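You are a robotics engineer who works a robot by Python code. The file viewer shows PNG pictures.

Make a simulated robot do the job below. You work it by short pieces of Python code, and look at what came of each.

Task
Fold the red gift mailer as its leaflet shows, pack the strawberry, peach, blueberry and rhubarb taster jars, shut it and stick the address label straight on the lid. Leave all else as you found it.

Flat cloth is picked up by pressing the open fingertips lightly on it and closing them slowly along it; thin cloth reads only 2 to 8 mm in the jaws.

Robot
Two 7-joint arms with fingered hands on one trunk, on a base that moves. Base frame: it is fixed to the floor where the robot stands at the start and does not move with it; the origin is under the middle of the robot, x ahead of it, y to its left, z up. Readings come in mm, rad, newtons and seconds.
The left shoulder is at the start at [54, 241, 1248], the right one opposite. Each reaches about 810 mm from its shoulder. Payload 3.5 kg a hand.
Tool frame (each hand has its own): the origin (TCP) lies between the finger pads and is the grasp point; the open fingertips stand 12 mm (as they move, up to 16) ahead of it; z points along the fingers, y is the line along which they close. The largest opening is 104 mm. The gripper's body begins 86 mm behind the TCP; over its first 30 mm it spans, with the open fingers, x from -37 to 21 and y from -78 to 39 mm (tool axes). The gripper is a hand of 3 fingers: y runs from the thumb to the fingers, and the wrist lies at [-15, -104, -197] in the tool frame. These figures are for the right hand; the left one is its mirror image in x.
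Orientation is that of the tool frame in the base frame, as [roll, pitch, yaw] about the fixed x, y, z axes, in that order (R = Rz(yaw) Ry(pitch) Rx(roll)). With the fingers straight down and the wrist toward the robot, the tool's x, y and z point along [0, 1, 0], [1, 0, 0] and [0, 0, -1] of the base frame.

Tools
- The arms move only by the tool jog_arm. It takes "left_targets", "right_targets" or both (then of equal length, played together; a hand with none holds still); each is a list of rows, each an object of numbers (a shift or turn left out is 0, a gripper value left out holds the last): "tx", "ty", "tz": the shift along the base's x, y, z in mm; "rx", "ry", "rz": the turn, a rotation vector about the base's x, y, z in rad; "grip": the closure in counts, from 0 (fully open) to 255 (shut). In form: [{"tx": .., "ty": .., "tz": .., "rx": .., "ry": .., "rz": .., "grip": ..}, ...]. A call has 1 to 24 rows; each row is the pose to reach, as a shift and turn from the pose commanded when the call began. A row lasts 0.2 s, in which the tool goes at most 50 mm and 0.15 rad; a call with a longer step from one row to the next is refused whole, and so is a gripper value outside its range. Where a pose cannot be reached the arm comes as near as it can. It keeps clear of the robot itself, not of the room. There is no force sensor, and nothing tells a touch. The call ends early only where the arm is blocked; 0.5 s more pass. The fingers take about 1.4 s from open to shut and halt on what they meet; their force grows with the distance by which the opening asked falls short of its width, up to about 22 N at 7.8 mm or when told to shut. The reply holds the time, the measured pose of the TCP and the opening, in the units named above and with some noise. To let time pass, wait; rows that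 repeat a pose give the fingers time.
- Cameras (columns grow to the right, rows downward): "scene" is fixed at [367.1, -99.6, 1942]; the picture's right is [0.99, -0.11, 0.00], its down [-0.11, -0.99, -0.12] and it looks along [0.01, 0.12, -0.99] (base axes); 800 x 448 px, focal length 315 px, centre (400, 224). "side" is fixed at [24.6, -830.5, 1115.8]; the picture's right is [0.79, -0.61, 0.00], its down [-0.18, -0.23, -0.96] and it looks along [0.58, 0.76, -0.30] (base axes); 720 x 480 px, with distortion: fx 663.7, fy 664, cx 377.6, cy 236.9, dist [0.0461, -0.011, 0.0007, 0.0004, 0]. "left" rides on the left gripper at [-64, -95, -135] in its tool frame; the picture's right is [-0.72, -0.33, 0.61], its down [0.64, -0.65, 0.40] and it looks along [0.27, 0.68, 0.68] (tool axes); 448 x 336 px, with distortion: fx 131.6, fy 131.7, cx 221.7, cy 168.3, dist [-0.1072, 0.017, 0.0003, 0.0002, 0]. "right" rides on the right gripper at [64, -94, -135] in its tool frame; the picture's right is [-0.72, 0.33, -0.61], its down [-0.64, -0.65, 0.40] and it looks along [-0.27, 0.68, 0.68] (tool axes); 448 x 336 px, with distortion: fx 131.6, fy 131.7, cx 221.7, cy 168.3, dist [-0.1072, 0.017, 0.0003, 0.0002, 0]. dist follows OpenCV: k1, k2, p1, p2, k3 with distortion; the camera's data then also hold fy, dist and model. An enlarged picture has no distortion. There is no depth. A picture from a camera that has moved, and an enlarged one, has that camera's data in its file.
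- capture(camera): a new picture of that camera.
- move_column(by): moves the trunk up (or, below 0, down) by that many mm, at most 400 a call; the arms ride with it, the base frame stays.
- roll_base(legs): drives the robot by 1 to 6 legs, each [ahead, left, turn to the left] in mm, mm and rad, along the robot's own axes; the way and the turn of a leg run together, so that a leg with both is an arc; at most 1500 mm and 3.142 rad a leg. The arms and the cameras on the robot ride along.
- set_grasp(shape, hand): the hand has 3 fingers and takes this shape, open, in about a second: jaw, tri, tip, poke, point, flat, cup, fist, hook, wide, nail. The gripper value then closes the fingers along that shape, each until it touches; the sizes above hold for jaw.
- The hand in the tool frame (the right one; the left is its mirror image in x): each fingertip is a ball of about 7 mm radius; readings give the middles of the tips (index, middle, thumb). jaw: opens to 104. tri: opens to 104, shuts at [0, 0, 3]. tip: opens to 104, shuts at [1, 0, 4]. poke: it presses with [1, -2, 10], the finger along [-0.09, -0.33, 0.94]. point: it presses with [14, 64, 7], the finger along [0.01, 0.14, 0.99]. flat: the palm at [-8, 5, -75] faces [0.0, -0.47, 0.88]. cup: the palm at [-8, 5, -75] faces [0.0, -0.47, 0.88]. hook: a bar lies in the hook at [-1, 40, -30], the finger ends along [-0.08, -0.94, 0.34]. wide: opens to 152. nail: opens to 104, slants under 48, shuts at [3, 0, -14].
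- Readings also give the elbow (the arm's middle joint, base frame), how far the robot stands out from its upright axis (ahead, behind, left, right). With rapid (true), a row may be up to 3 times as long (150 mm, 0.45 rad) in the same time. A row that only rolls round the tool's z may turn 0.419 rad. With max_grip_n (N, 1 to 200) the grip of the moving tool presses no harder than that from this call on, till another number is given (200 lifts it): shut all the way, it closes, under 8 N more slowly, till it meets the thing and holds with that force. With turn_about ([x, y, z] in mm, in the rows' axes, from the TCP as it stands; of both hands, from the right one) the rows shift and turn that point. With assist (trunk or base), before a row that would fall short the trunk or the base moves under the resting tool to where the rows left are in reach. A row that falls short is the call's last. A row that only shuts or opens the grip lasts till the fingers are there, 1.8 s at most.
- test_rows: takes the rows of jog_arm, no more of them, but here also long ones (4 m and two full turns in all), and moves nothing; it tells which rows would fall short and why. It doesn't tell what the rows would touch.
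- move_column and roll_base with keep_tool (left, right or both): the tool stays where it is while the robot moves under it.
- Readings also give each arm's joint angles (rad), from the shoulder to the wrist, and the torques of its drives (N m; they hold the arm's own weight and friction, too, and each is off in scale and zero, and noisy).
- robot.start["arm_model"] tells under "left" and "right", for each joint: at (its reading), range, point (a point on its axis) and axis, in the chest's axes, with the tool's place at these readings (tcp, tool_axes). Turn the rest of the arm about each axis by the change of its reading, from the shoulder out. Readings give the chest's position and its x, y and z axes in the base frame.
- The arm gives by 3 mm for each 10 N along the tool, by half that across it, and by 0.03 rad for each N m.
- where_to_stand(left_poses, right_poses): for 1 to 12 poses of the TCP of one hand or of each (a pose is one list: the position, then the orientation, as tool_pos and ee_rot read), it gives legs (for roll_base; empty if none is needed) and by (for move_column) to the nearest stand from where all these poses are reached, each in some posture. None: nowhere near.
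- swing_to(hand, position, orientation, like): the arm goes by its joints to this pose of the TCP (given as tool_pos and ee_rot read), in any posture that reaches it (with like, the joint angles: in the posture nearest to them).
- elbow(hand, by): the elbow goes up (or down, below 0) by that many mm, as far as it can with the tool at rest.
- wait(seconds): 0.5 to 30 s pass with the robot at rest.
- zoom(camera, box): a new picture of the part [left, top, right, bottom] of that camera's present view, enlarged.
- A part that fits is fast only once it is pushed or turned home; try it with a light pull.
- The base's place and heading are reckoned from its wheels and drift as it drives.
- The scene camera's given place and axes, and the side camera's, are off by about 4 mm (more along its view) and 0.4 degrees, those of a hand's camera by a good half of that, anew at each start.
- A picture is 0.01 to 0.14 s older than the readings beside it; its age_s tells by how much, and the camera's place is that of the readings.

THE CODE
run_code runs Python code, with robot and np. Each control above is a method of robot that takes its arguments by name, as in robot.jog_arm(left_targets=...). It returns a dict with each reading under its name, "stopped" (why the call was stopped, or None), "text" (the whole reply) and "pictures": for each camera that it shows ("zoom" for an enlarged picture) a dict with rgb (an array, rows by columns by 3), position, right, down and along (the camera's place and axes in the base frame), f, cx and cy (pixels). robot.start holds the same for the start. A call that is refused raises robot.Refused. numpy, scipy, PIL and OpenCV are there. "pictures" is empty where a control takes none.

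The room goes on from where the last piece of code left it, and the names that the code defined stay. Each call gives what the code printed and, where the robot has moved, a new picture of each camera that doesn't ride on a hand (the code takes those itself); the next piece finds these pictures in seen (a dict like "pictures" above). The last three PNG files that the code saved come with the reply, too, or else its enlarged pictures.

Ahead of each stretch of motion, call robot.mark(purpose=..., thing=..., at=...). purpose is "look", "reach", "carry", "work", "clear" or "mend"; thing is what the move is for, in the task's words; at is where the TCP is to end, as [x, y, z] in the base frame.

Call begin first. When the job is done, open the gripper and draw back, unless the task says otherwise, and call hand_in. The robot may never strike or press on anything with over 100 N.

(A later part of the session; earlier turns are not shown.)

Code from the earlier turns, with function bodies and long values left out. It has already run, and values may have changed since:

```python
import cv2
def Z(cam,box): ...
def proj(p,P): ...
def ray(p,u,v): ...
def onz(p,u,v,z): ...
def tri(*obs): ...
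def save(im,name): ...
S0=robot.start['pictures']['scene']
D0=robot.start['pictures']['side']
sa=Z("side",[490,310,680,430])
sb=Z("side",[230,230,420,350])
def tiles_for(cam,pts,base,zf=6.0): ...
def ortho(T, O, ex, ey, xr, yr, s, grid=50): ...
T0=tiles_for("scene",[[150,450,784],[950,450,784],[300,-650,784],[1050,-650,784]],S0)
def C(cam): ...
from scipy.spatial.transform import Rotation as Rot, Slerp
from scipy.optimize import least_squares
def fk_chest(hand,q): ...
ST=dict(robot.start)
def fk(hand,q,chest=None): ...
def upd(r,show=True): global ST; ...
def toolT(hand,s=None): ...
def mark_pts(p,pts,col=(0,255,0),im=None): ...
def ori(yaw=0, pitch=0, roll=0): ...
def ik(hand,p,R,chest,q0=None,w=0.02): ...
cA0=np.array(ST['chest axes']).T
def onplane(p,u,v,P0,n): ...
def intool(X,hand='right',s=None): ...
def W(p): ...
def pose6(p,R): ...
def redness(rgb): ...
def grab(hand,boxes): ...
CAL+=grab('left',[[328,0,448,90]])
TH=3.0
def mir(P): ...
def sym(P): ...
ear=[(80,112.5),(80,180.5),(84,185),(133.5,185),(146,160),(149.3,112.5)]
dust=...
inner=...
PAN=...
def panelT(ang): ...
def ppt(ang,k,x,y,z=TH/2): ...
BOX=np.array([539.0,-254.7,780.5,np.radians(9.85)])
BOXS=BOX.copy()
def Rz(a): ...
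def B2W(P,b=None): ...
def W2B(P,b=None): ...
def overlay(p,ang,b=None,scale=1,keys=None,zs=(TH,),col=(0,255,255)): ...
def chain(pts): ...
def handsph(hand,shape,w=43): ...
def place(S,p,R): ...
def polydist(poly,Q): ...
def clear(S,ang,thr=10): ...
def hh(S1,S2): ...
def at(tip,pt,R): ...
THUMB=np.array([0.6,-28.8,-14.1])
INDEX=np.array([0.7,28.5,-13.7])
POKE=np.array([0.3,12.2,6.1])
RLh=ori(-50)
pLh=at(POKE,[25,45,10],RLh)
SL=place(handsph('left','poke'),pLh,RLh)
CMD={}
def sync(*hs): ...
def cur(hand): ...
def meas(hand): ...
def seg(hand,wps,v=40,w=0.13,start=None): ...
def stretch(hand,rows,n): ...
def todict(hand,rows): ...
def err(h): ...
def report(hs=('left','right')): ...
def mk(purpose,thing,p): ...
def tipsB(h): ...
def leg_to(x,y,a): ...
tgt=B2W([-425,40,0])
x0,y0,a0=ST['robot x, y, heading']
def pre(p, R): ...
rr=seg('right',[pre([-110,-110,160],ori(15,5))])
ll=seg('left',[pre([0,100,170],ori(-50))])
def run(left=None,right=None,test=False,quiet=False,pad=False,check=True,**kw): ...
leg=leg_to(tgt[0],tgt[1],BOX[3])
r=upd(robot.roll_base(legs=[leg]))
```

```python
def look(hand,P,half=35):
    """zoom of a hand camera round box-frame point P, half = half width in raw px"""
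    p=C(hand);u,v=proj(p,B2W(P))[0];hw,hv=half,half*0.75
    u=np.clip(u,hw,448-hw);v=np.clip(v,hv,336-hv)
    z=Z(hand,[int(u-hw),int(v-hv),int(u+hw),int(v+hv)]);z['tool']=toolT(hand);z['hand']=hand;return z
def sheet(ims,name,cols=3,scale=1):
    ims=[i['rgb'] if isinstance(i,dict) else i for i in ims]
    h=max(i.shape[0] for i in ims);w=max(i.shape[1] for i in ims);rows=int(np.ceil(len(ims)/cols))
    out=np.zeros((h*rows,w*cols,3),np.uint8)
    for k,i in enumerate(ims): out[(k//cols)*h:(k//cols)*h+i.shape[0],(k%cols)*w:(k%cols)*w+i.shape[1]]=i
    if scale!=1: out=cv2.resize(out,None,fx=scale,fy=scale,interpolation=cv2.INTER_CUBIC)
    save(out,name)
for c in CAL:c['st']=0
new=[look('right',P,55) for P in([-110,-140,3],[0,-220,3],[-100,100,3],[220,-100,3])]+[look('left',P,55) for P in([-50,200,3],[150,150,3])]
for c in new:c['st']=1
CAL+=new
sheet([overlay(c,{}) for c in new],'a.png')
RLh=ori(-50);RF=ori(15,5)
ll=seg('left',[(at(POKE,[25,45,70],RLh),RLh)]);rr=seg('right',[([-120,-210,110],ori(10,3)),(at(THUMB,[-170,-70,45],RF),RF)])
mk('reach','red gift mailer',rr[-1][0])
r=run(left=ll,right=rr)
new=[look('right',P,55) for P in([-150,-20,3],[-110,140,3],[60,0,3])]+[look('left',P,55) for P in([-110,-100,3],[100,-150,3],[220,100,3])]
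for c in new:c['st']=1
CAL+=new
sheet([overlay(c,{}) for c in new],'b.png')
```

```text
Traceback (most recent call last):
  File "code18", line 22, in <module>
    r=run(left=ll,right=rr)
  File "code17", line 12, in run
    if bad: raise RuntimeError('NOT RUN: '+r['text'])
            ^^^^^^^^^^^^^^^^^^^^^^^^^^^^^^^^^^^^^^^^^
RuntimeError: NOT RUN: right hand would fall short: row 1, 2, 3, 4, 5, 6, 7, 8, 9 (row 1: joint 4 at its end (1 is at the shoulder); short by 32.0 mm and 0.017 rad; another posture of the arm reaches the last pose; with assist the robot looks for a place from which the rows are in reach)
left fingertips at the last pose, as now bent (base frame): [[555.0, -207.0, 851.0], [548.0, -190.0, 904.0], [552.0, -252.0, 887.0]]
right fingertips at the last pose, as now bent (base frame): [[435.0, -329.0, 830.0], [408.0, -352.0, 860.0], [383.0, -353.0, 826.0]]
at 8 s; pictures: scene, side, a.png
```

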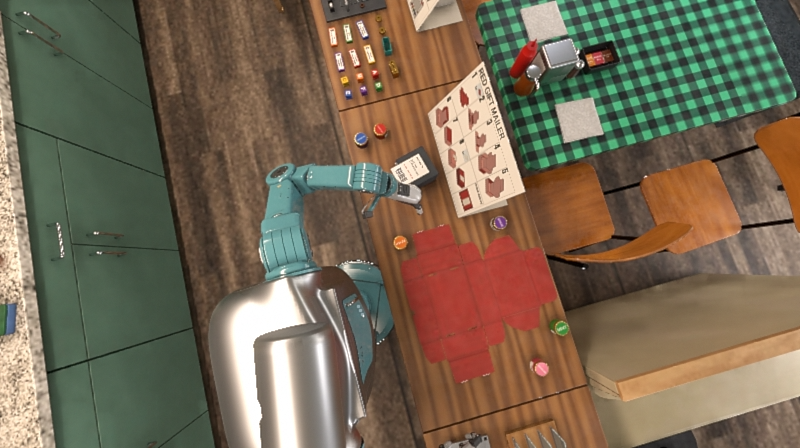

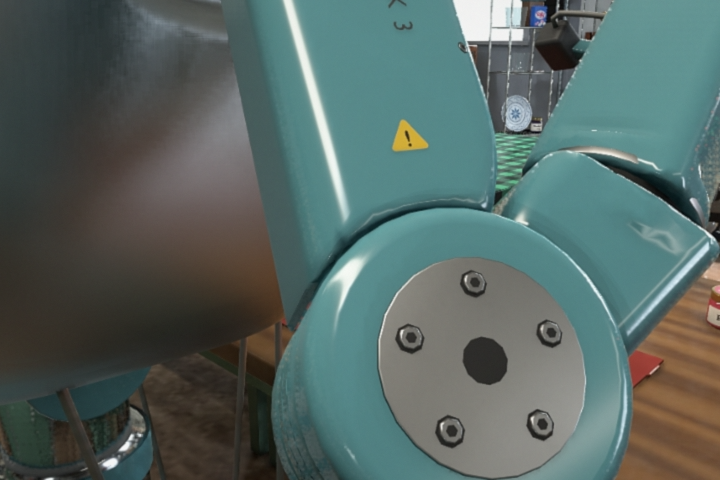

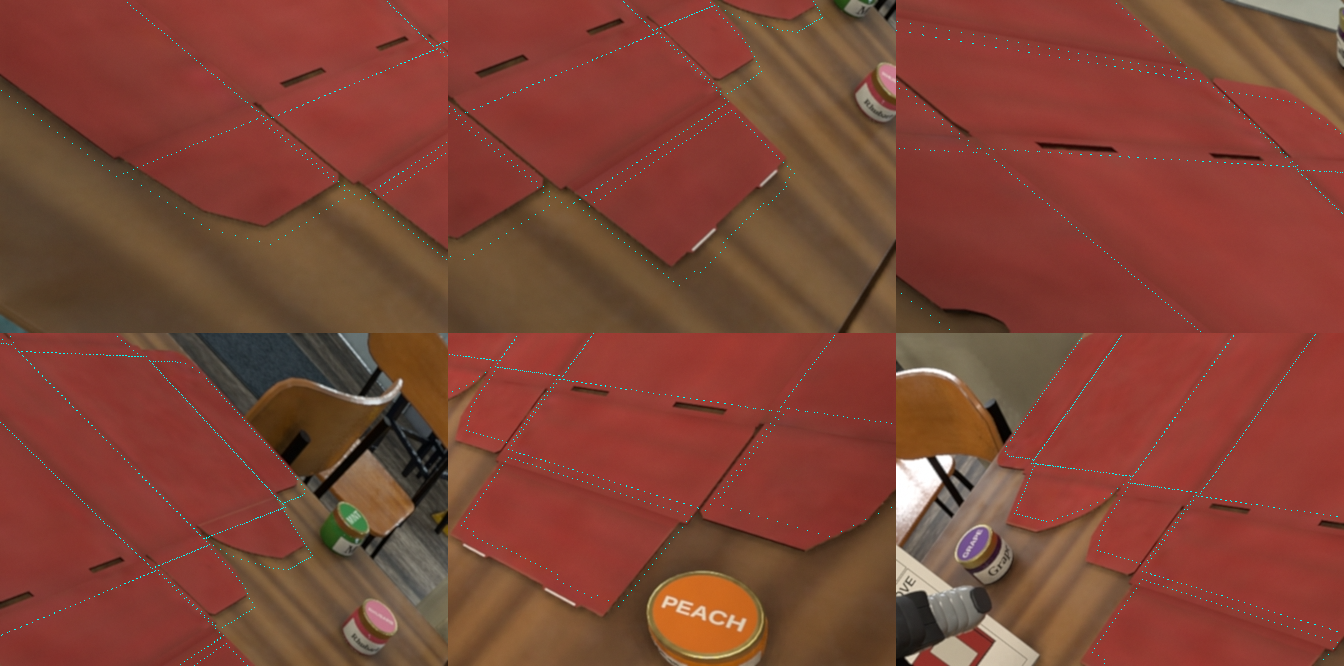

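```python
half=[(-152,11),(-152,112.5),(-149.3,113),(-146,160),(-133.5,185),(-84,185),None,(-73,198),(-70.6,271),(-57,271),None,(-24,271),(0,271),(24,271),None,(57,271),(70.6,271),(73,198),None,(84,185),(133.5,185),(146,160),(149,120),None,(170.5,138),(182.3,148.4),(200,161),(216.7,170.3),(271,170.3),(294.2,105.3),None,(303,99.7),(349,99.7)]
EDG=[]
for s in(1,-1):
    for a,b in zip(half[:-1],half[1:]):
        if a is None or b is None: continue
        a=np.array([a[0],s*a[1]]);b=np.array([b[0],s*b[1]]);L=np.linalg.norm(b-a)
        if L<10: continue
        t=(b-a)/L;nn=np.array([-t[1],t[0]])*s
        for u in np.arange(4,L-3,5): EDG.append([*(a+t*u),*nn])
    for x0 in(-40.6,40.6):
        for x in np.arange(x0-12,x0+13,4): EDG.append([x,s*106.9,0,s]);EDG.append([x,s*112,0,-s])
        EDG.append([x0-16,s*109.4,1,0]);EDG.append([x0+16,s*109.4,-1,0])
EDG=np.array(EDG)
HE={'left':np.zeros(6),'right':np.zeros(6)}
def fix(p,he=None):
    if 'hand' not in p: return p
    he=HE[p['hand']] if he is None else he
    A=np.column_stack([p['right'],p['down'],p['along']]);U,_,Vt=np.linalg.svd(A);A=U@Vt
    A2=A@Rot.from_rotvec(he[3:]).as_matrix();q=dict(p);q['position']=np.array(p['position'])+A@he[:3];q['right'],q['down'],q['along']=A2.T;del q['hand'];return q
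def findedges(p,b,sc=1.0,rng=3.0,E=None):
    E=EDG if E is None else E
    rd=cv2.GaussianBlur(p['rgb'].astype(np.float32),(0,0),0.7);rd=rd[...,0]-rd[...,1]*1.25-0.2*np.abs(rd[...,1]-rd[...,2]);h,w=rd.shape;out=[]
    ts=np.linspace(-rng,rng,int(rng*16)+1)
    for x,y,nx,ny in E:
        P=B2W(np.c_[(x+ts*nx)*sc,(y+ts*ny)*sc,ts*0+TH],b)
        d=P-p['position']
        if (d@p['along']).min()<30: continue
        q=proj(p,P)
        if q.min()<3 or q[:,0].max()>w-4 or q[:,1].max()>h-4: continue
        if np.linalg.norm(q[0]-q[-1])<3: continue
        v=cv2.remap(rd,q[:,0].astype(np.float32)[None],q[:,1].astype(np.float32)[None],cv2.INTER_LINEAR)[0]
        hi=v[:4].mean();lo=v.min()
        if hi<45 or lo>0.55*hi: continue
        thr=(hi+lo)/2;k=np.argmax(v<thr)
        if k<2: continue
        f=(v[k-1]-thr)/(v[k-1]-v[k]);out.append([x,y,nx,ny,*(q[k-1]+(q[k]-q[k-1])*f)])
    return np.array(out).reshape(-1,6)
def edgeres(p,b,ob,sc):
    P=np.c_[ob[:,:2]*sc,np.full(len(ob),TH)];tn=np.c_[-ob[:,3],ob[:,2],np.zeros(len(ob))]
    q=proj(p,B2W(P,b));t=proj(p,B2W(P+tn,b))-q;t/=np.linalg.norm(t,axis=1)[:,None]
    return (ob[:,4]-q[:,0])*t[:,1]-(ob[:,5]-q[:,1])*t[:,0]
def calib(x,rngs):
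    def un(x): return [x[0:4],x[4:8]],{'left':x[8:14],'right':x[14:20]},x[20]
    for rng in rngs:
        bs,he,sc=un(x);obs=[findedges(fix(c,he[c['hand']]),bs[c['st']],sc,rng) for c in CAL]
        def f(x):
            bs,he,sc=un(x);r=[edgeres(fix(c,he[c['hand']]),bs[c['st']],o,sc)/1.5 for c,o in zip(CAL,obs) if len(o)]
            pr=[x[8:11]/2.3,x[11:14]/0.004,x[14:17]/2.3,x[17:20]/0.004,[(x[20]-1)/0.005,(x[2]-x[6])/0.3],(x[:3]-BOXS[:3])/4]
            return np.concatenate(r+pr)
        s=least_squares(f,x,loss='soft_l1',x_scale=np.r_[1,1,1,.005,1,1,1,.005,[1]*3,[.005]*3,[1]*3,[.005]*3,.005]);x=s.x
        print(rng,sum(map(len,obs)),np.median(np.abs(s.fun)).round(2))
    np.set_printoptions(suppress=True,linewidth=200);print(x.round(4));return x
XC=np.r_[BOXS,BOXS+[0,6,0,0],np.zeros(12),1.0]
XC=calib(XC,[9,6,4,3,3])
ll=seg('left',[(at(POKE,[25,45,70],RLh),RLh)])
for via in([-80,-230,120],[-50,-200,110]):
    rr=seg('right',[(via,ori(10,3)),(at(THUMB,[-165,-70,35],RF),RF)]);run(left=ll,right=rr,test=True)
```

```text
9 691 0.17
6 1112 0.15
4 1092 0.14
3 1053 0.13
3 1050 0.13
[ 541.3464 -247.5404  781.3089    0.1776  541.679  -245.1673  780.6534    0.1806    2.0262    0.188    -0.3344    0.003     0.0038   -0.0071    4.3391    1.6589    0.4775   -0.0013   -0.0035
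   -0.0012    0.9992]
every row is in reach

every row is in reach
at 8 s; pictures: scene, side
```

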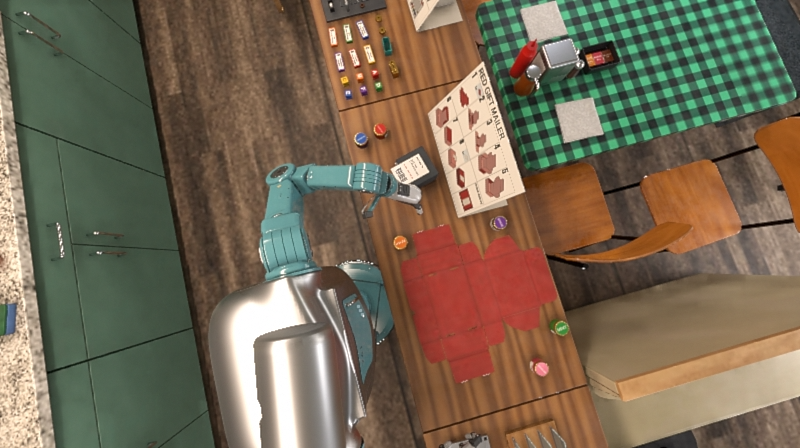

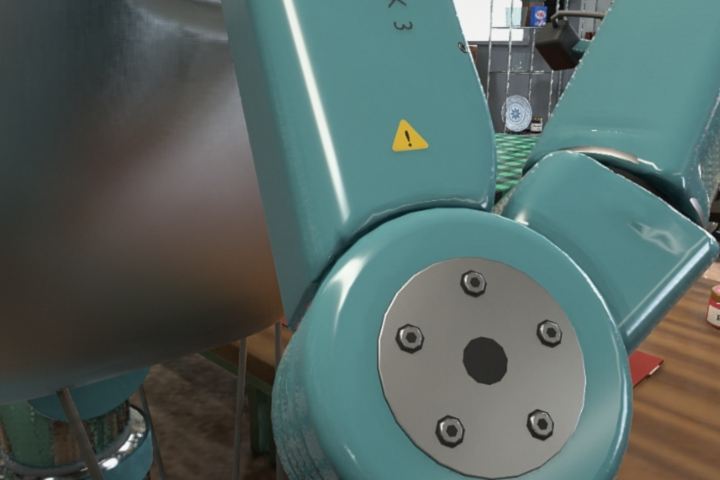

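```python
BOX=XC[4:8].copy()
ll=seg('left',[(at(POKE,[25,45,45],RLh),RLh)]);rr=seg('right',[([-80,-230,120],ori(10,3)),(at(THUMB,[-167,-70,30],RF),RF)])
mk('reach','red gift mailer',rr[-1][0])
r=run(left=ll,right=rr)
new=[look('right',P,55) for P in([-150,-20,3],[-110,140,3],[0,110,3])]+[look('left',P,55) for P in([-110,-100,3],[100,-150,3],[220,100,3])]
for c in new:c['st']=1
CAL+=new
XC=calib(XC,[5,3,3]);BOX=XC[4:8].copy();HE={'left':XC[8:14],'right':XC[14:20]}
sheet([overlay(fix(c),{}) for c in new],'b.png')
print(tipsB('right').round(1),tipsB('left').round(1))
```

```text
t 11.0
left tcp [15.3 52.6 51.7] err [-1.6 -1.6  0.6] [ 0.3 -0.1  0.2] w 0.0 tips [[0.3, 12.2, 6.1], [8.4, -4.3, -46.7], [-36.5, 39.3, -29.8]] tq [11.03, -1.01, 1.99, 5.72, 0.21, 0.59, 0.02]
right tcp [-138.3  -63.8   18.4] err [-0.4 -1.  -0. ] [-0.2 -0.1 -0.1] w 43.4 tips [[0.7, 28.5, -13.7], [-9.1, -3.7, -46.6], [0.6, -28.8, -14.1]] tq [0.12, -0.37, -0.48, 5.12, 0.06, 0.65, 0.05]
5 1476 0.19
3 1389 0.17
3 1389 0.17
[ 540.1031 -247.3007  781.2792    0.1736  540.9236 -245.1346  780.9405    0.1762    1.4212   -0.7812    0.0387    0.0031    0.005    -0.0046    1.4544    2.2321   -0.1514   -0.0026   -0.001
    0.0029    0.997 ]
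[[-111.2  -56.8   34.3]
 [-142.5  -75.2   64.3]
 [-166.3  -71.8   29.7]] [[24.  43.4 45.3]
 [19.4 61.  98.2]
 [13.5 -1.3 81. ]]
at 11 s; pictures: scene, side, b.png
```

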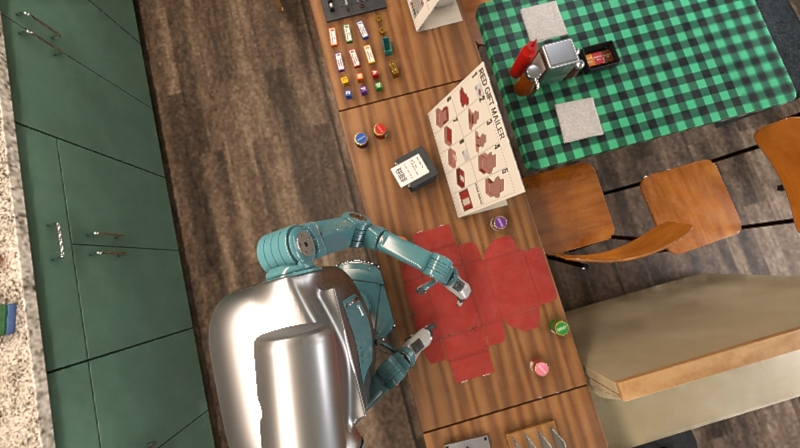

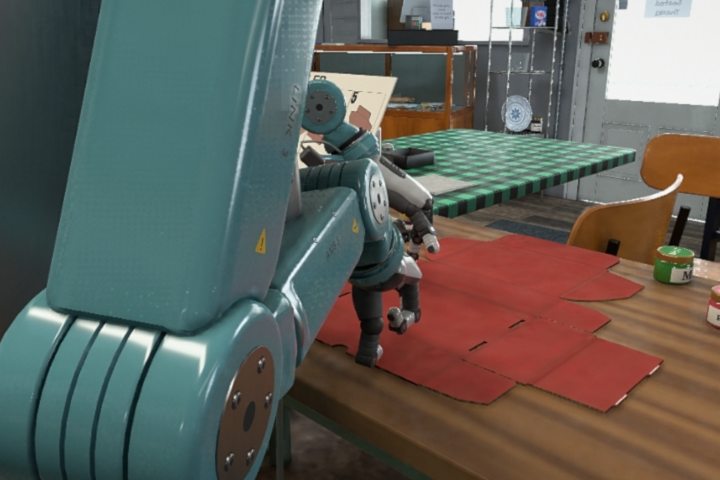

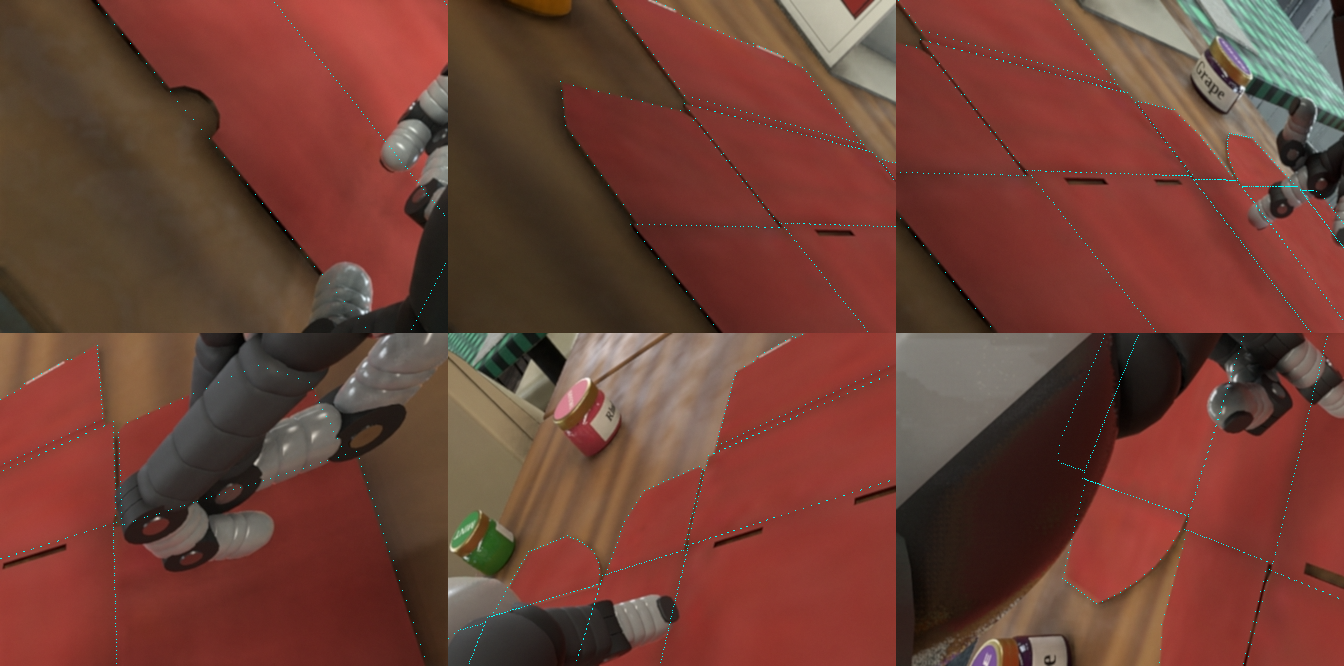

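```python
ll=seg('left',[(at(POKE,[25,45,16],RLh),RLh),(at(POKE,[25,45,8.5],RLh),RLh,None,4)]);rr=seg('right',[(at(THUMB,[-165,-70,16],RF),RF),(at(THUMB,[-165,-70,9.5],RF),RF,None,4)])
mk('reach','red gift mailer',rr[-1][0])
r=run(left=ll,right=rr)
print(tipsB('right').round(1),tipsB('left').round(1))
def sidez(P,half=50,name=None):
    u,v=proj(D0,B2W(P,BOXS))[0];u=np.clip(u,half,720-half);v=np.clip(v,half*2/3,480-half*2/3)
    return Z('side',[int(u-half),int(v-half*2/3),int(u+half),int(v+half*2/3)])
sheet([sidez([-150,-70,10],60),look('right',[-160,-70,5],37),look('left',[25,45,5],37),look('left',[-160,-70,5],37)],'a.png',2)
```

```text
t 12.3
left tcp [15.9 52.3 15.1] err [-1.  -1.9  0.5] [ 0.  -0.2 -0. ] w 0.0 tips [[-0.1, 10.6, 6.5], [8.4, -4.3, -46.7], [-36.5, 39.3, -29.8]] tq [9.82, -0.94, 1.51, 4.86, 0.2, -0.04, -0.03]
right tcp [-136.1  -62.7   -2.3] err [-0.2  0.2 -0.3] [-0.1 -0.1  0.1] w 43.4 tips [[0.7, 28.5, -13.7], [-9.1, -3.7, -46.6], [0.6, -28.8, -14.1]] tq [-0.01, -1.02, -0.66, 5.33, -0.03, 0.58, 0.05]
[[-110.1  -54.9   13.8]
 [-141.3  -73.4   43.8]
 [-165.2  -69.9    9.2]] [[22.6 44.1  8.6]
 [19.4 60.9 61.8]
 [13.1 -1.3 44.8]]
at 12 s; pictures: scene, side, a.png
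```

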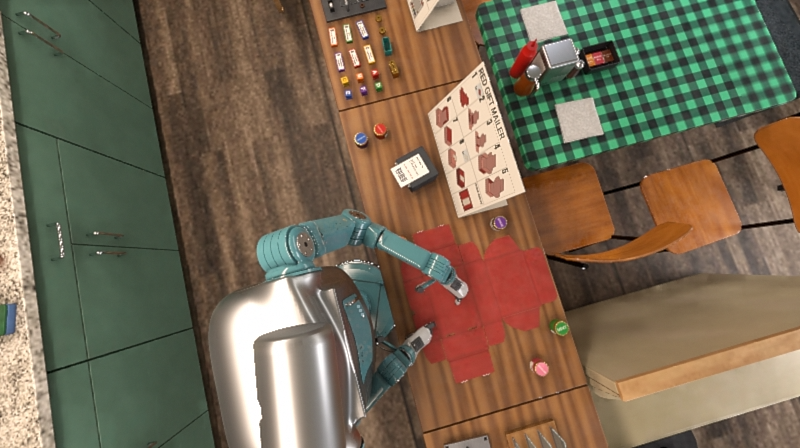

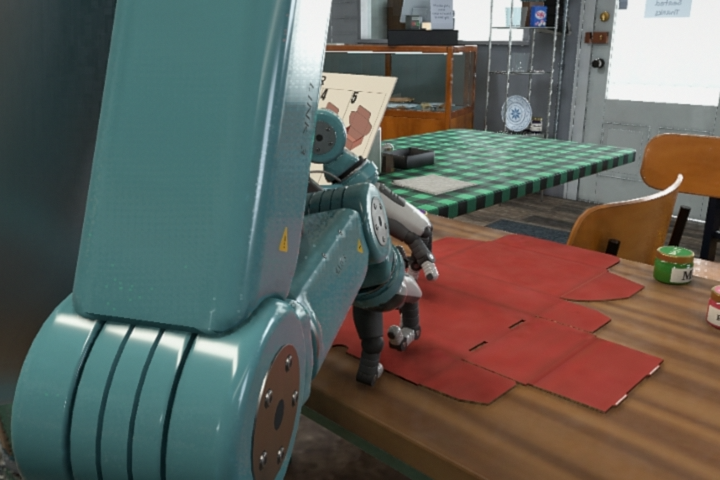

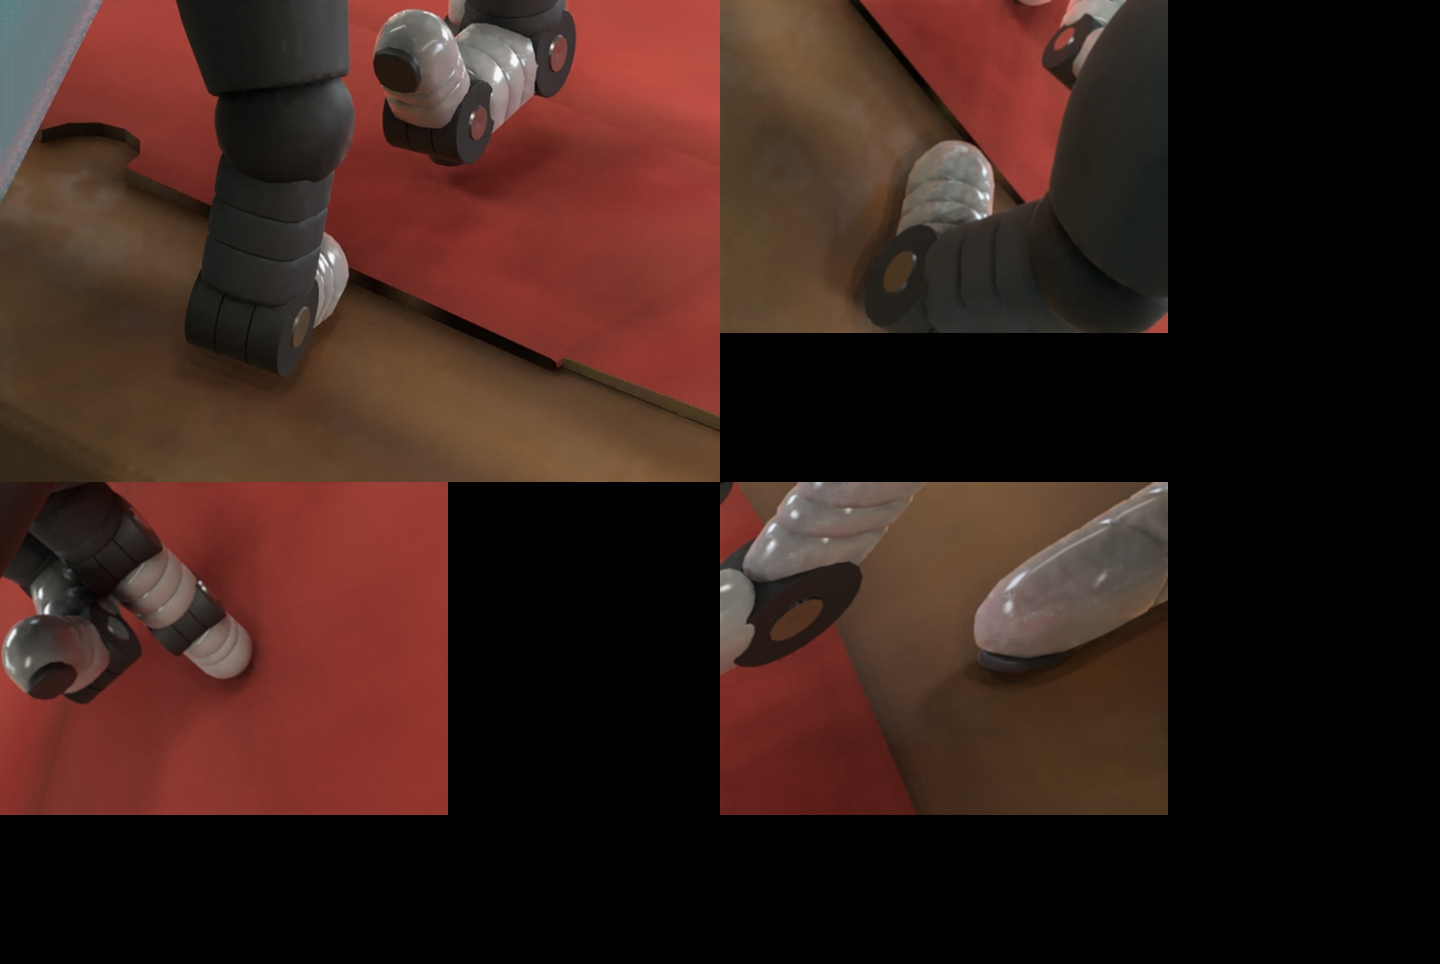

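```python
mk('reach','red gift mailer',at(THUMB,[-163,-70,7.5],RF))
r=run(right=seg('right',[(at(THUMB,[-163,-70,7.5],RF),RF)]))
print(tipsB('right').round(1))
def rect(hand,P,f=900,size=(500,375),up=(0,0,1)):
    """upright, centred view of box point P from a hand camera"""
    raw=C(hand);raw['hand']=hand;rawf=fix(raw);o=rawf['position'];a=B2W(P)-o;a/=np.linalg.norm(a)
    rt=np.cross(a,up);rt/=np.linalg.norm(rt);dn=np.cross(a,rt);w,h=size
    V={'position':o,'right':rt,'down':dn,'along':a,'f':f,'cx':w/2,'cy':h/2}
    uu,vv=np.meshgrid(np.arange(w),np.arange(h));D=(a+((uu-w/2)/f)[...,None]*rt+((vv-h/2)/f)[...,None]*dn).reshape(-1,3)*200+o
    q=proj(rawf,D).reshape(h,w,2).astype(np.float32);out=cv2.remap(raw['rgb'],q[...,0],q[...,1],cv2.INTER_CUBIC)
    x0,y0=np.clip(q.reshape(-1,2).min(0),0,[447,335]);x1,y1=np.clip(q.reshape(-1,2).max(0),0,[448,336])
    if x1-x0>8 and y1-y0>8:
        k=1 if f<400 else 2
        for i in range(k):
            for j in range(k):
                bx=[int(max(0,x0+(x1-x0)*i/k-3)),int(max(0,y0+(y1-y0)*j/k-3)),int(min(448,x0+(x1-x0)*(i+1)/k+3)),int(min(336,y0+(y1-y0)*(j+1)/k+3))]
                try: z=Z(hand,bx)
                except Exception as e: continue
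                z['hand']=hand;z=fix(z);qq=proj(z,D).reshape(h,w,2).astype(np.float32);H_,W_=z['rgb'].shape[:2]
                m=(qq[...,0]>1)&(qq[...,1]>1)&(qq[...,0]<W_-2)&(qq[...,1]<H_-2)&((D-o)@z['along']>0).reshape(h,w)
                out[m]=cv2.remap(z['rgb'],qq[...,0],qq[...,1],cv2.INTER_CUBIC)[m]
    V['rgb']=out;return V
sheet([sidez([-150,-70,10],60),rect('left',[-160,-70,5],1500)],'a.png',2)
```

```text
t 13.0
right tcp [-133.7  -62.5   -4.6] err [ 0.3  0.3 -0.6] [-0.2 -0.1  0.1] w 43.4 tips [[0.7, 28.5, -13.7], [-9.1, -3.7, -46.6], [0.6, -28.8, -14.1]] tq [0.61, -0.93, -0.35, 5.16, -0.03, 0.59, 0.1]
[[-107.6  -54.7   11.5]
 [-138.8  -73.1   41.5]
 [-162.7  -69.7    6.9]]
at 13 s; pictures: scene, side, a.png
```

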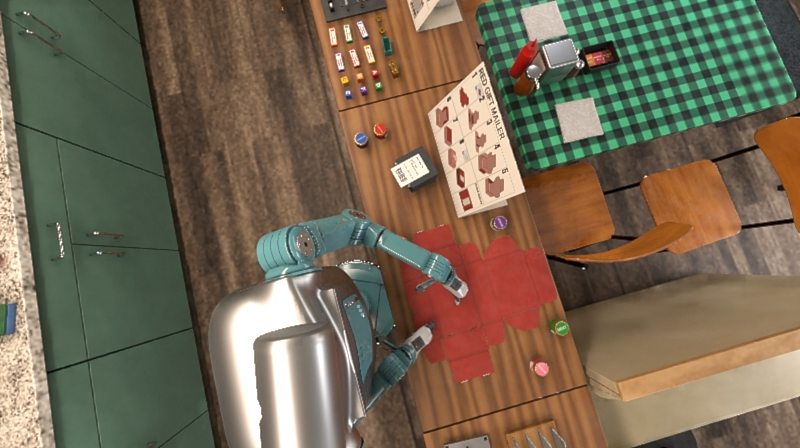

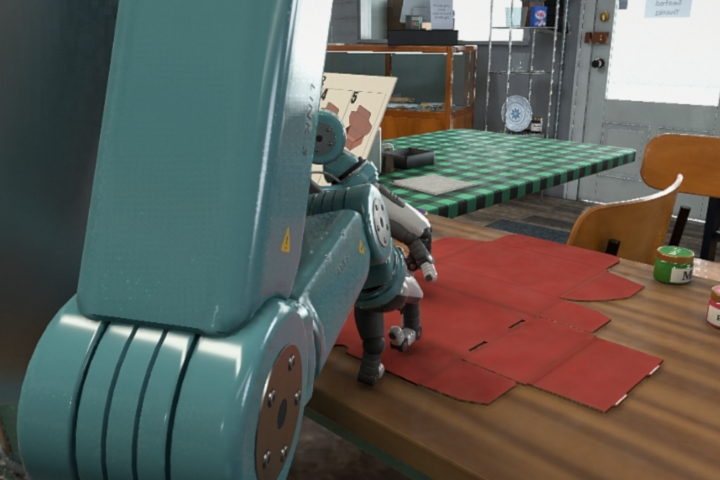

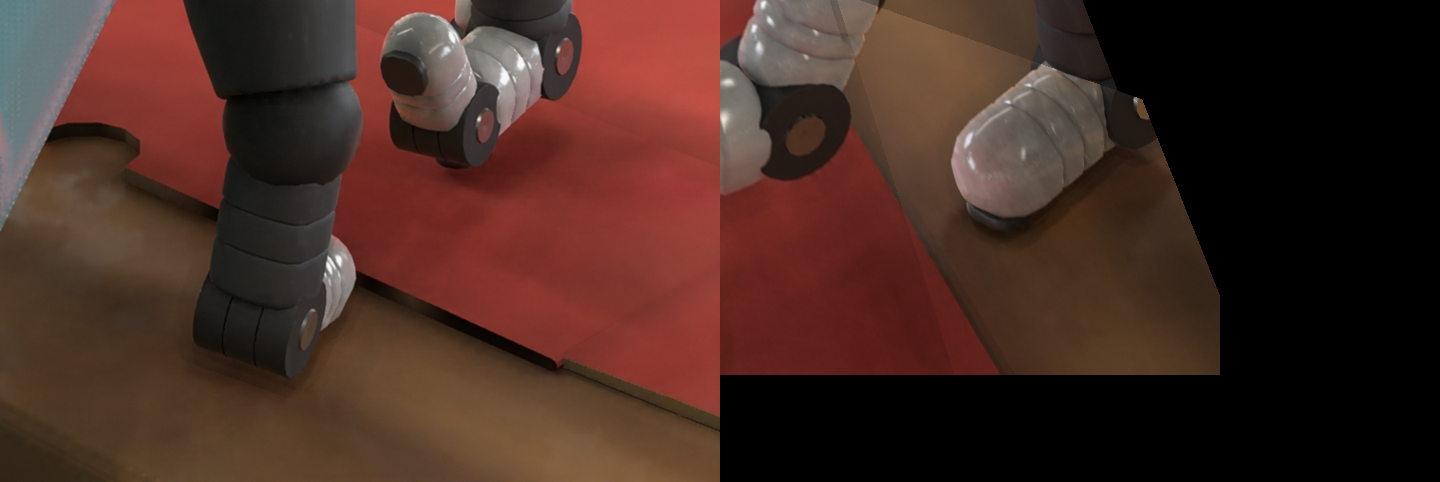

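```python
r=run(right=seg('right',[(at(THUMB,[-161.5,-70,6.0],RF),RF)]))
print(tipsB('right').round(1))
sheet([sidez([-150,-70,10],60),rect('left',[-160,-70,5],1500)],'a.png',2)
```

```text
t 13.8
right tcp [-132.6  -61.8   -5.7] err [-0.2  1.1 -0.2] [-0.3  0.   0.1] w 43.4 tips [[0.7, 28.5, -13.7], [-9.1, -3.7, -46.6], [0.6, -28.8, -14.1]] tq [0.89, -1.02, -0.43, 4.85, -0.09, 0.42, 0.05]
[[-106.5  -53.9   10.3]
 [-137.7  -72.3   40.4]
 [-161.6  -68.9    5.8]]
at 14 s; pictures: scene, side, a.png
```

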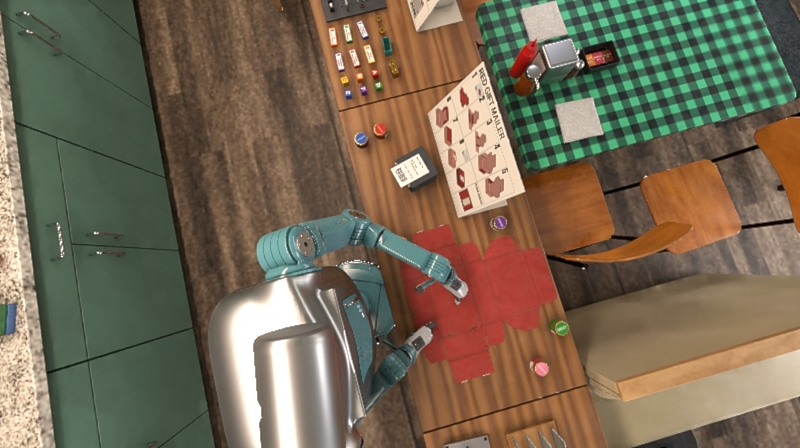

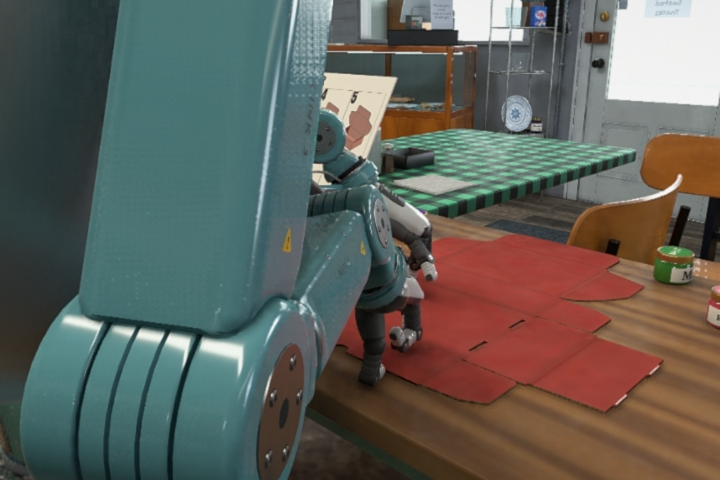

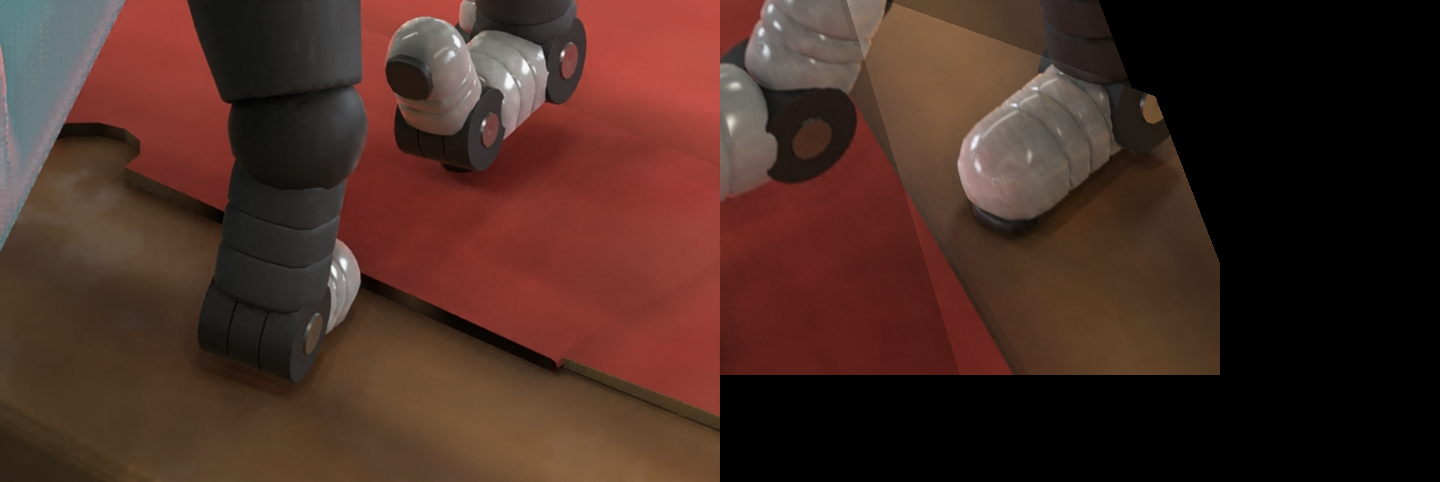

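```python
mk('work','front wall of the red gift mailer',at(THUMB,[-151,-70,5.3],RF))
r=run(right=seg('right',[(at(THUMB,[-159,-70,5.3],RF),RF),(at(THUMB,[-151,-70,5.3],RF),RF,None,2.7)]))
print(tipsB('right').round(1))
sheet([sidez([-150,-70,10],60),rect('left',[-160,-70,5],1500)],'a.png',2)
```

```text
t 15.1
right tcp [-123.   -62.5   -5. ] err [-1.   0.4  1.2] [-0.3  0.3  0.1] w 42.6 tips [[0.7, 28.5, -13.7], [-9.1, -3.7, -46.6], [0.6, -28.8, -14.1]] tq [1.24, -0.26, 0.43, 3.82, -0.3, 0.25, -0.04]
[[ -96.8  -54.7   10.9]
 [-127.9  -73.1   41.1]
 [-152.   -69.6    6.7]]
at 15 s; pictures: scene, side, a.png
```

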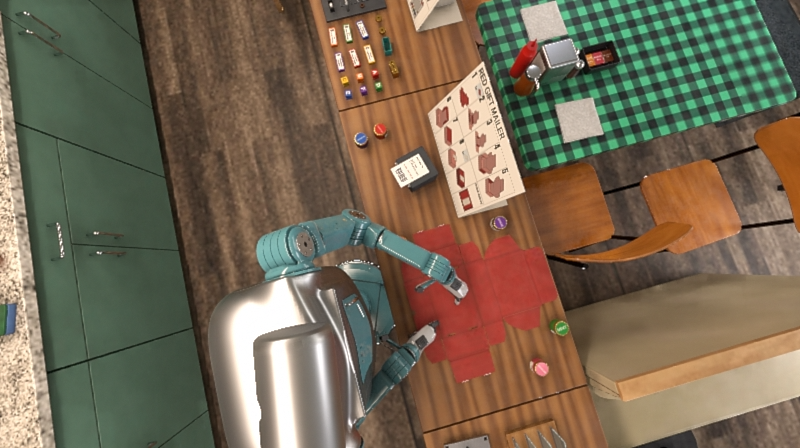

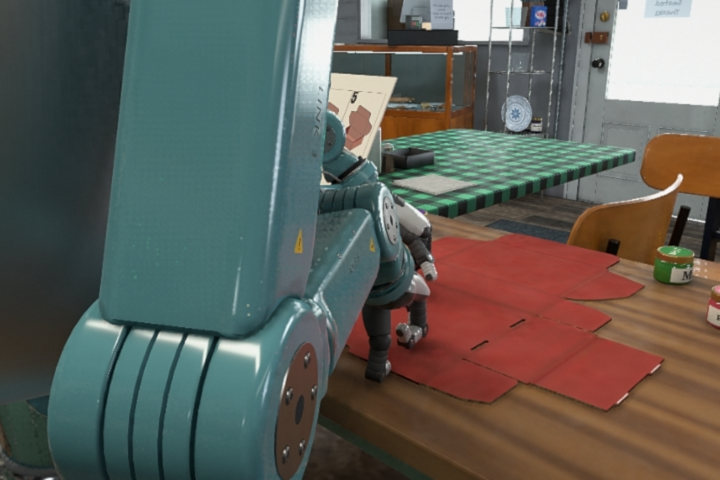

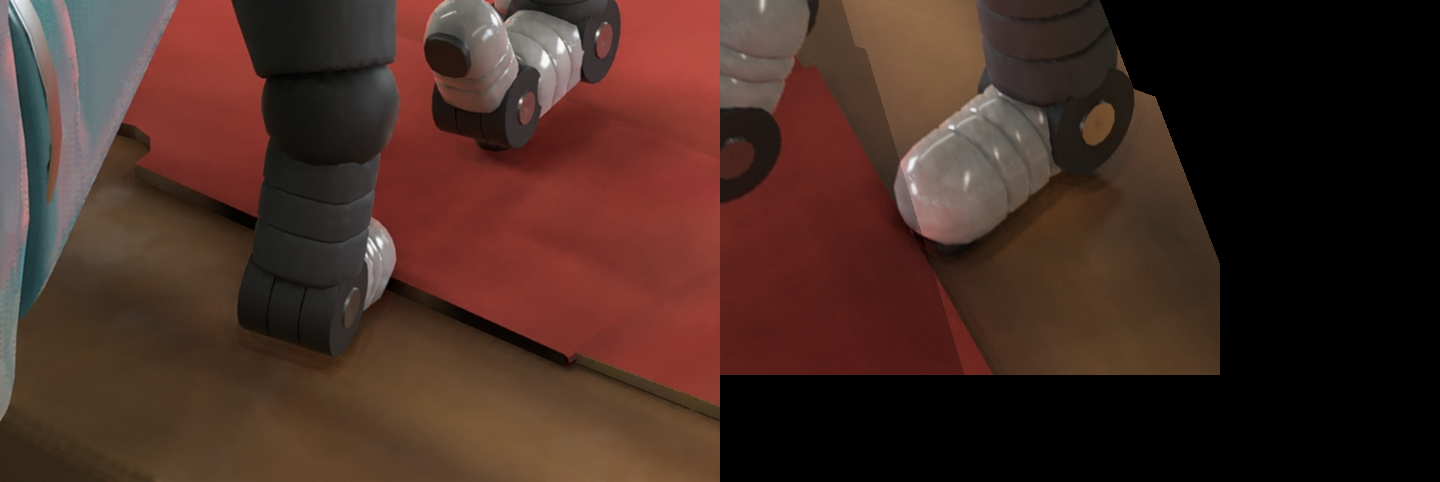

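```python
ll=seg('left',[(at(POKE,[25,45,7],RLh),RLh)])
rr=seg('right',[(at(THUMB,[-151,-70,5.3],RF),RF),(at(THUMB,[-149.5,-70,8],RF),RF),(at(THUMB,[-148,-70,15],RF),RF,None,2.5)])
mk('work','front wall of the red gift mailer',rr[-1][0])
r=run(left=ll,right=rr,pad=True)
print(tipsB('right').round(1),tipsB('left').round(1))
sheet([sidez([-150,-70,10],60),rect('left',[-150,-70,5],1500)],'a.png',2)
```

```text
t 16.7
left tcp [15.6 53.2 14.3] err [-1.3 -0.9  1.2] [ 0.1 -0.1 -0. ] w 0.0 tips [[-1.8, 0.5, 3.8], [8.4, -4.3, -46.7], [-36.5, 40.2, -31.9]] tq [10.93, -1.47, 1.85, 5.44, 0.14, 0.41, 0.0]
right tcp [-117.6  -63.4    3.2] err [ 1.4 -0.6 -0.3] [-0.3 -0.1  0.2] w 43.2 tips [[0.7, 28.5, -13.7], [-9.1, -3.7, -46.6], [0.6, -28.8, -14.1]] tq [1.3, -0.65, -0.29, 5.51, 0.05, 0.45, 0.09]
[[ -91.5  -55.5   19.3]
 [-122.7  -74.    49.3]
 [-146.6  -70.6   14.7]] [[14.6 51.7 10.5]
 [19.2 61.8 61. ]
 [13.4 -1.1 46. ]]
at 17 s; pictures: scene, side, a.png
```

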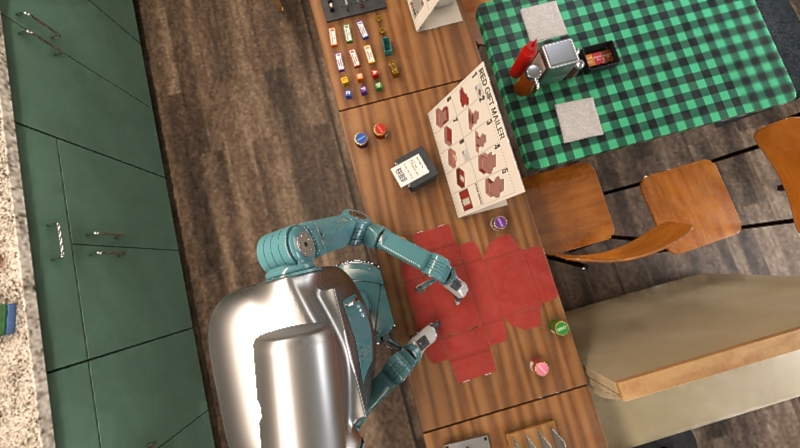

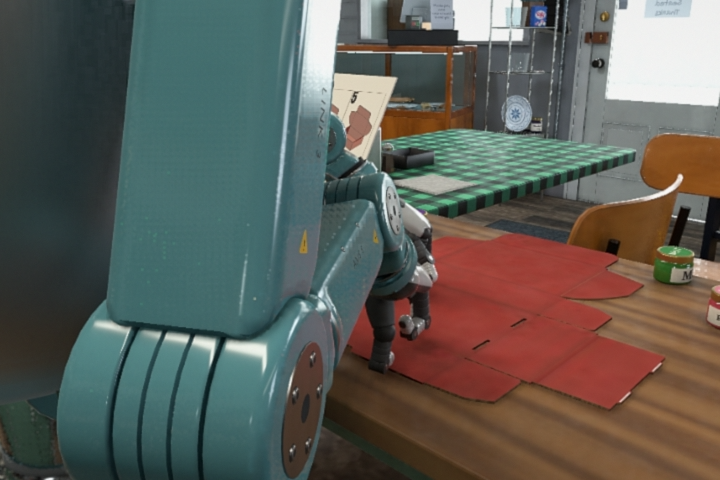

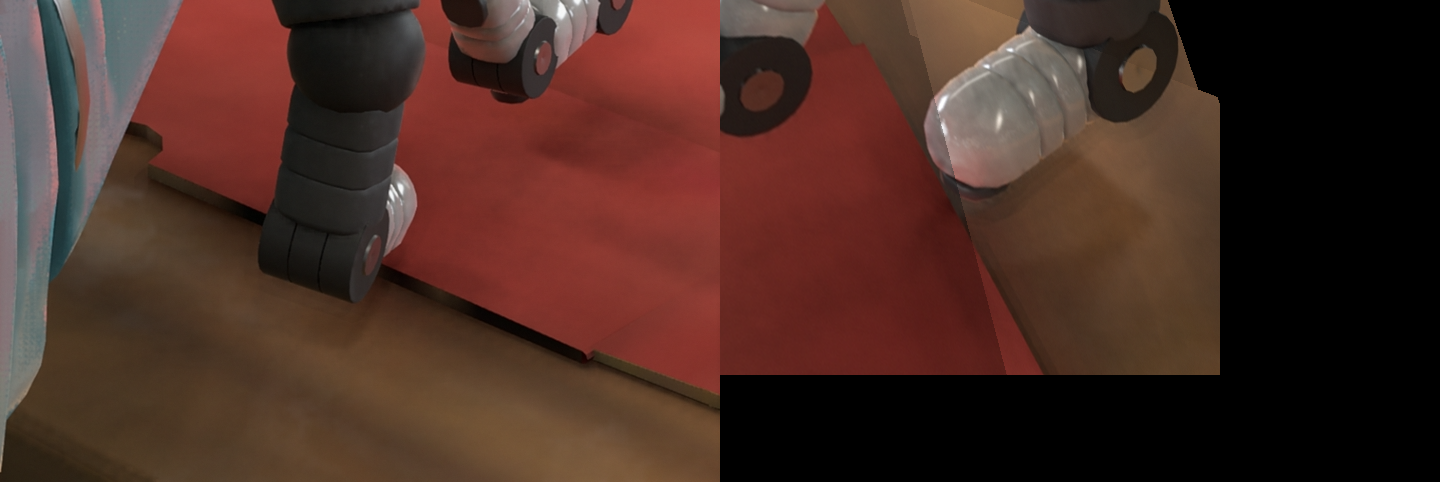

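```python
POKE=np.array([-1.8,0.5,3.8])
_hs=handsph
def handsph(hand,shape,w=43):
    S=_hs(hand,shape,w)
    if shape=='poke':
        S['index']=np.array(chain([((12,28,-80),10),((6,26,-34),9),((3,9,-13),8.5),((1.8,0.5,3.8),7.5)]))
        if hand=='left':S['index'][:,0]*=-1
    return S
def fitflat(pics,E=None,rngs=(8,4,3),b0=None,free_z=False):
    b=(BOX if b0 is None else b0).copy()
    for rng in rngs:
        obs=[findedges(p,b,0.998,rng,E) for p in pics]
        def mkb(x): return np.array([x[0],x[1],x[3] if free_z else b[2],x[2]])
        s=least_squares(lambda x:np.concatenate([edgeres(p,mkb(x),o,0.998) for p,o in zip(pics,obs) if len(o)]+[[(x[3]-b[2])*0.01]]),[b[0],b[1],b[3],b[2]],loss='soft_l1',x_scale=[1,1,.005,1]);b=mkb(s.x)
    print('fit',b[:3].round(1),np.degrees(b[3]).round(2),[len(o) for o in obs],np.median(np.abs(s.fun)).round(2));return b
pr=[fix(look('right',P,55)) for P in([-150,-20,3],[-110,140,3],[0,110,3])];pl=[fix(look('left',P,55)) for P in([-110,-100,3],[100,-150,3],[0,-200,3])]
fitflat(pr,free_z=True);fitflat(pl,free_z=True);BOX=fitflat(pr+pl)
RF=ori(15,3.5)
for hp,yaw in(((35,5),-50),((35,-5),-60),((40,0),-40)):
    RLh=ori(yaw);SL=place(handsph('left','poke'),at(POKE,[*hp,10],RLh),RLh)
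    print(hp,yaw,[hh(SL,place(handsph('right','nail'),at(THUMB,p,RF),RF)) for p in([-160,-70,7],[-85,-70,62],[-45,-70,60])],clear(SL,{'F':125},6))
```

```text
fit [ 546.7 -247.3  781.5] 11.04 [14, 72, 69] 0.41
fit [ 543.8 -242.5  779.7] 10.8 [45, 79, 70] 0.27
fit [ 545.7 -246.9  780.9] 10.5 [14, 73, 74, 34, 12, 25] 0.64
(35, 5) -50 [(80, 'cam', 'body'), (25, 'thumb', 'index'), (3, 'thumb', 'index')] [('index', 'table', 2.5), ('index', 'floor', -0.5)]
(35, -5) -60 [(86, 'thumb', 'index'), (18, 'thumb', 'index'), (-8, 'index', 'index')] [('index', 'table', 2.5), ('index', 'floor', -0.5)]
(40, 0) -40 [(62, 'cam', 'body'), (25, 'thumb', 'index'), (1, 'thumb', 'index')] [('index', 'table', 2.5), ('index', 'floor', -0.5)]
at 17 s; pictures: 143_zoom.png, 145_zoom.png, 147_zoom.png
```

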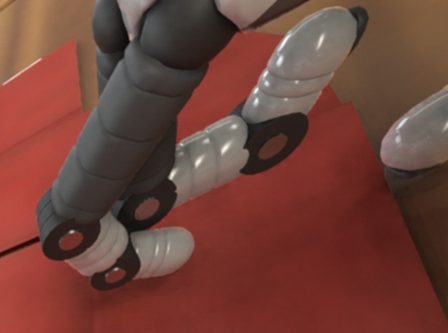

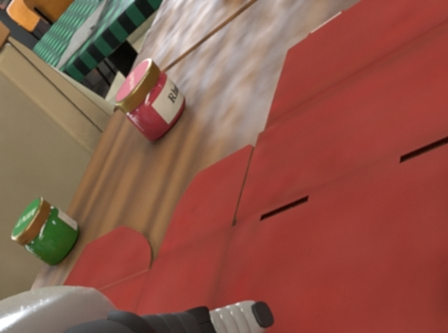

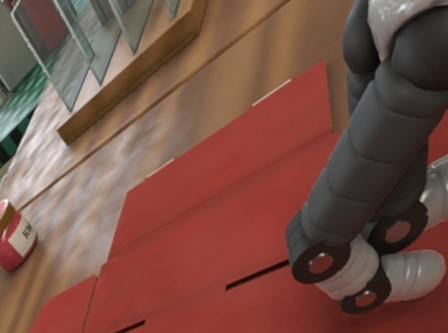

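```python
B1=XC[4:8].copy()
def tag(p,n): q=dict(p);q['hand']=n;return q
def camfit(pics,name,b):
    he=np.zeros(6)
    # start: move the camera as the blank's pose estimate moved
    p=pics[0];A=np.column_stack([p['right'],p['down'],p['along']]);U,_,Vt=np.linalg.svd(A);A=U@Vt
    he[:3]=A.T@(B2W(W2B(p['position'],BOXS),b)-p['position']);he[3:]=A.T@np.array([0,0,b[3]-BOXS[3]]);h0=he.copy()
    for rng in(6,3,3):
        obs=[findedges(fix(tag(p,name),he),b,0.998,rng) for p in pics]
        s=least_squares(lambda x:np.concatenate([edgeres(fix(tag(p,name),x),b,o,0.998)/1.0 for p,o in zip(pics,obs) if len(o)]+[(x[:3]-h0[:3])/6,(x[3:]-h0[3:])/0.01]),he,loss='soft_l1',x_scale=[1,1,1,.003,.003,.003]);he=s.x
    print(name,he.round(4),sum(map(len,obs)),np.median(np.abs(s.fun)).round(2));return he
HE['scene']=camfit(T0,'scene',B1);HE['side']=camfit([sa,sb,D0],'side',B1)
def fz(cam,P,half):
    base=fix(tag(S0 if cam=='scene' else D0,cam));Hh,Ww=base['rgb'].shape[:2];u,v=proj(base,B2W(P))[0];hv=half*Hh/Ww
    u=np.clip(u,half,Ww-half);v=np.clip(v,hv,Hh-hv)
    return fix(tag(Z(cam,[int(u-half),int(v-hv),int(u+half),int(v+hv)]),cam))
ps=[fz('scene',P,66) for P in([0,-200,3],[250,0,3],[0,220,3])];pd=[fz('side',[-50,-190,3],130)]
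fitflat(ps);fitflat(pd);BOX=fitflat(ps+pd)
sheet([overlay(p,{}) for p in pr+pl],'a.png')
print(tipsB('right').round(1),tipsB('left').round(1))
```

```text
scene [ 2.9499 -8.2649  3.9622 -0.0001 -0.0025 -0.0046] 396 0.31
side [-0.7866 -2.2848 -1.0676  0.0017 -0.0054 -0.0043] 408 0.15
fit [ 544.4 -244.8  780.9] 10.89 [134, 47, 88] 0.32
fit [ 544.7 -244.6  780.9] 10.83 [133] 0.2
fit [ 544.4 -244.8  780.9] 10.88 [134, 47, 88, 133] 0.29
[[ -95.8  -54.    19.3]
 [-127.2  -72.    49.3]
 [-151.1  -68.3   14.7]] [[11.8 51.8 10.5]
 [16.6 61.8 61. ]
 [10.  -1.  46. ]]
at 17 s; pictures: a.png
```

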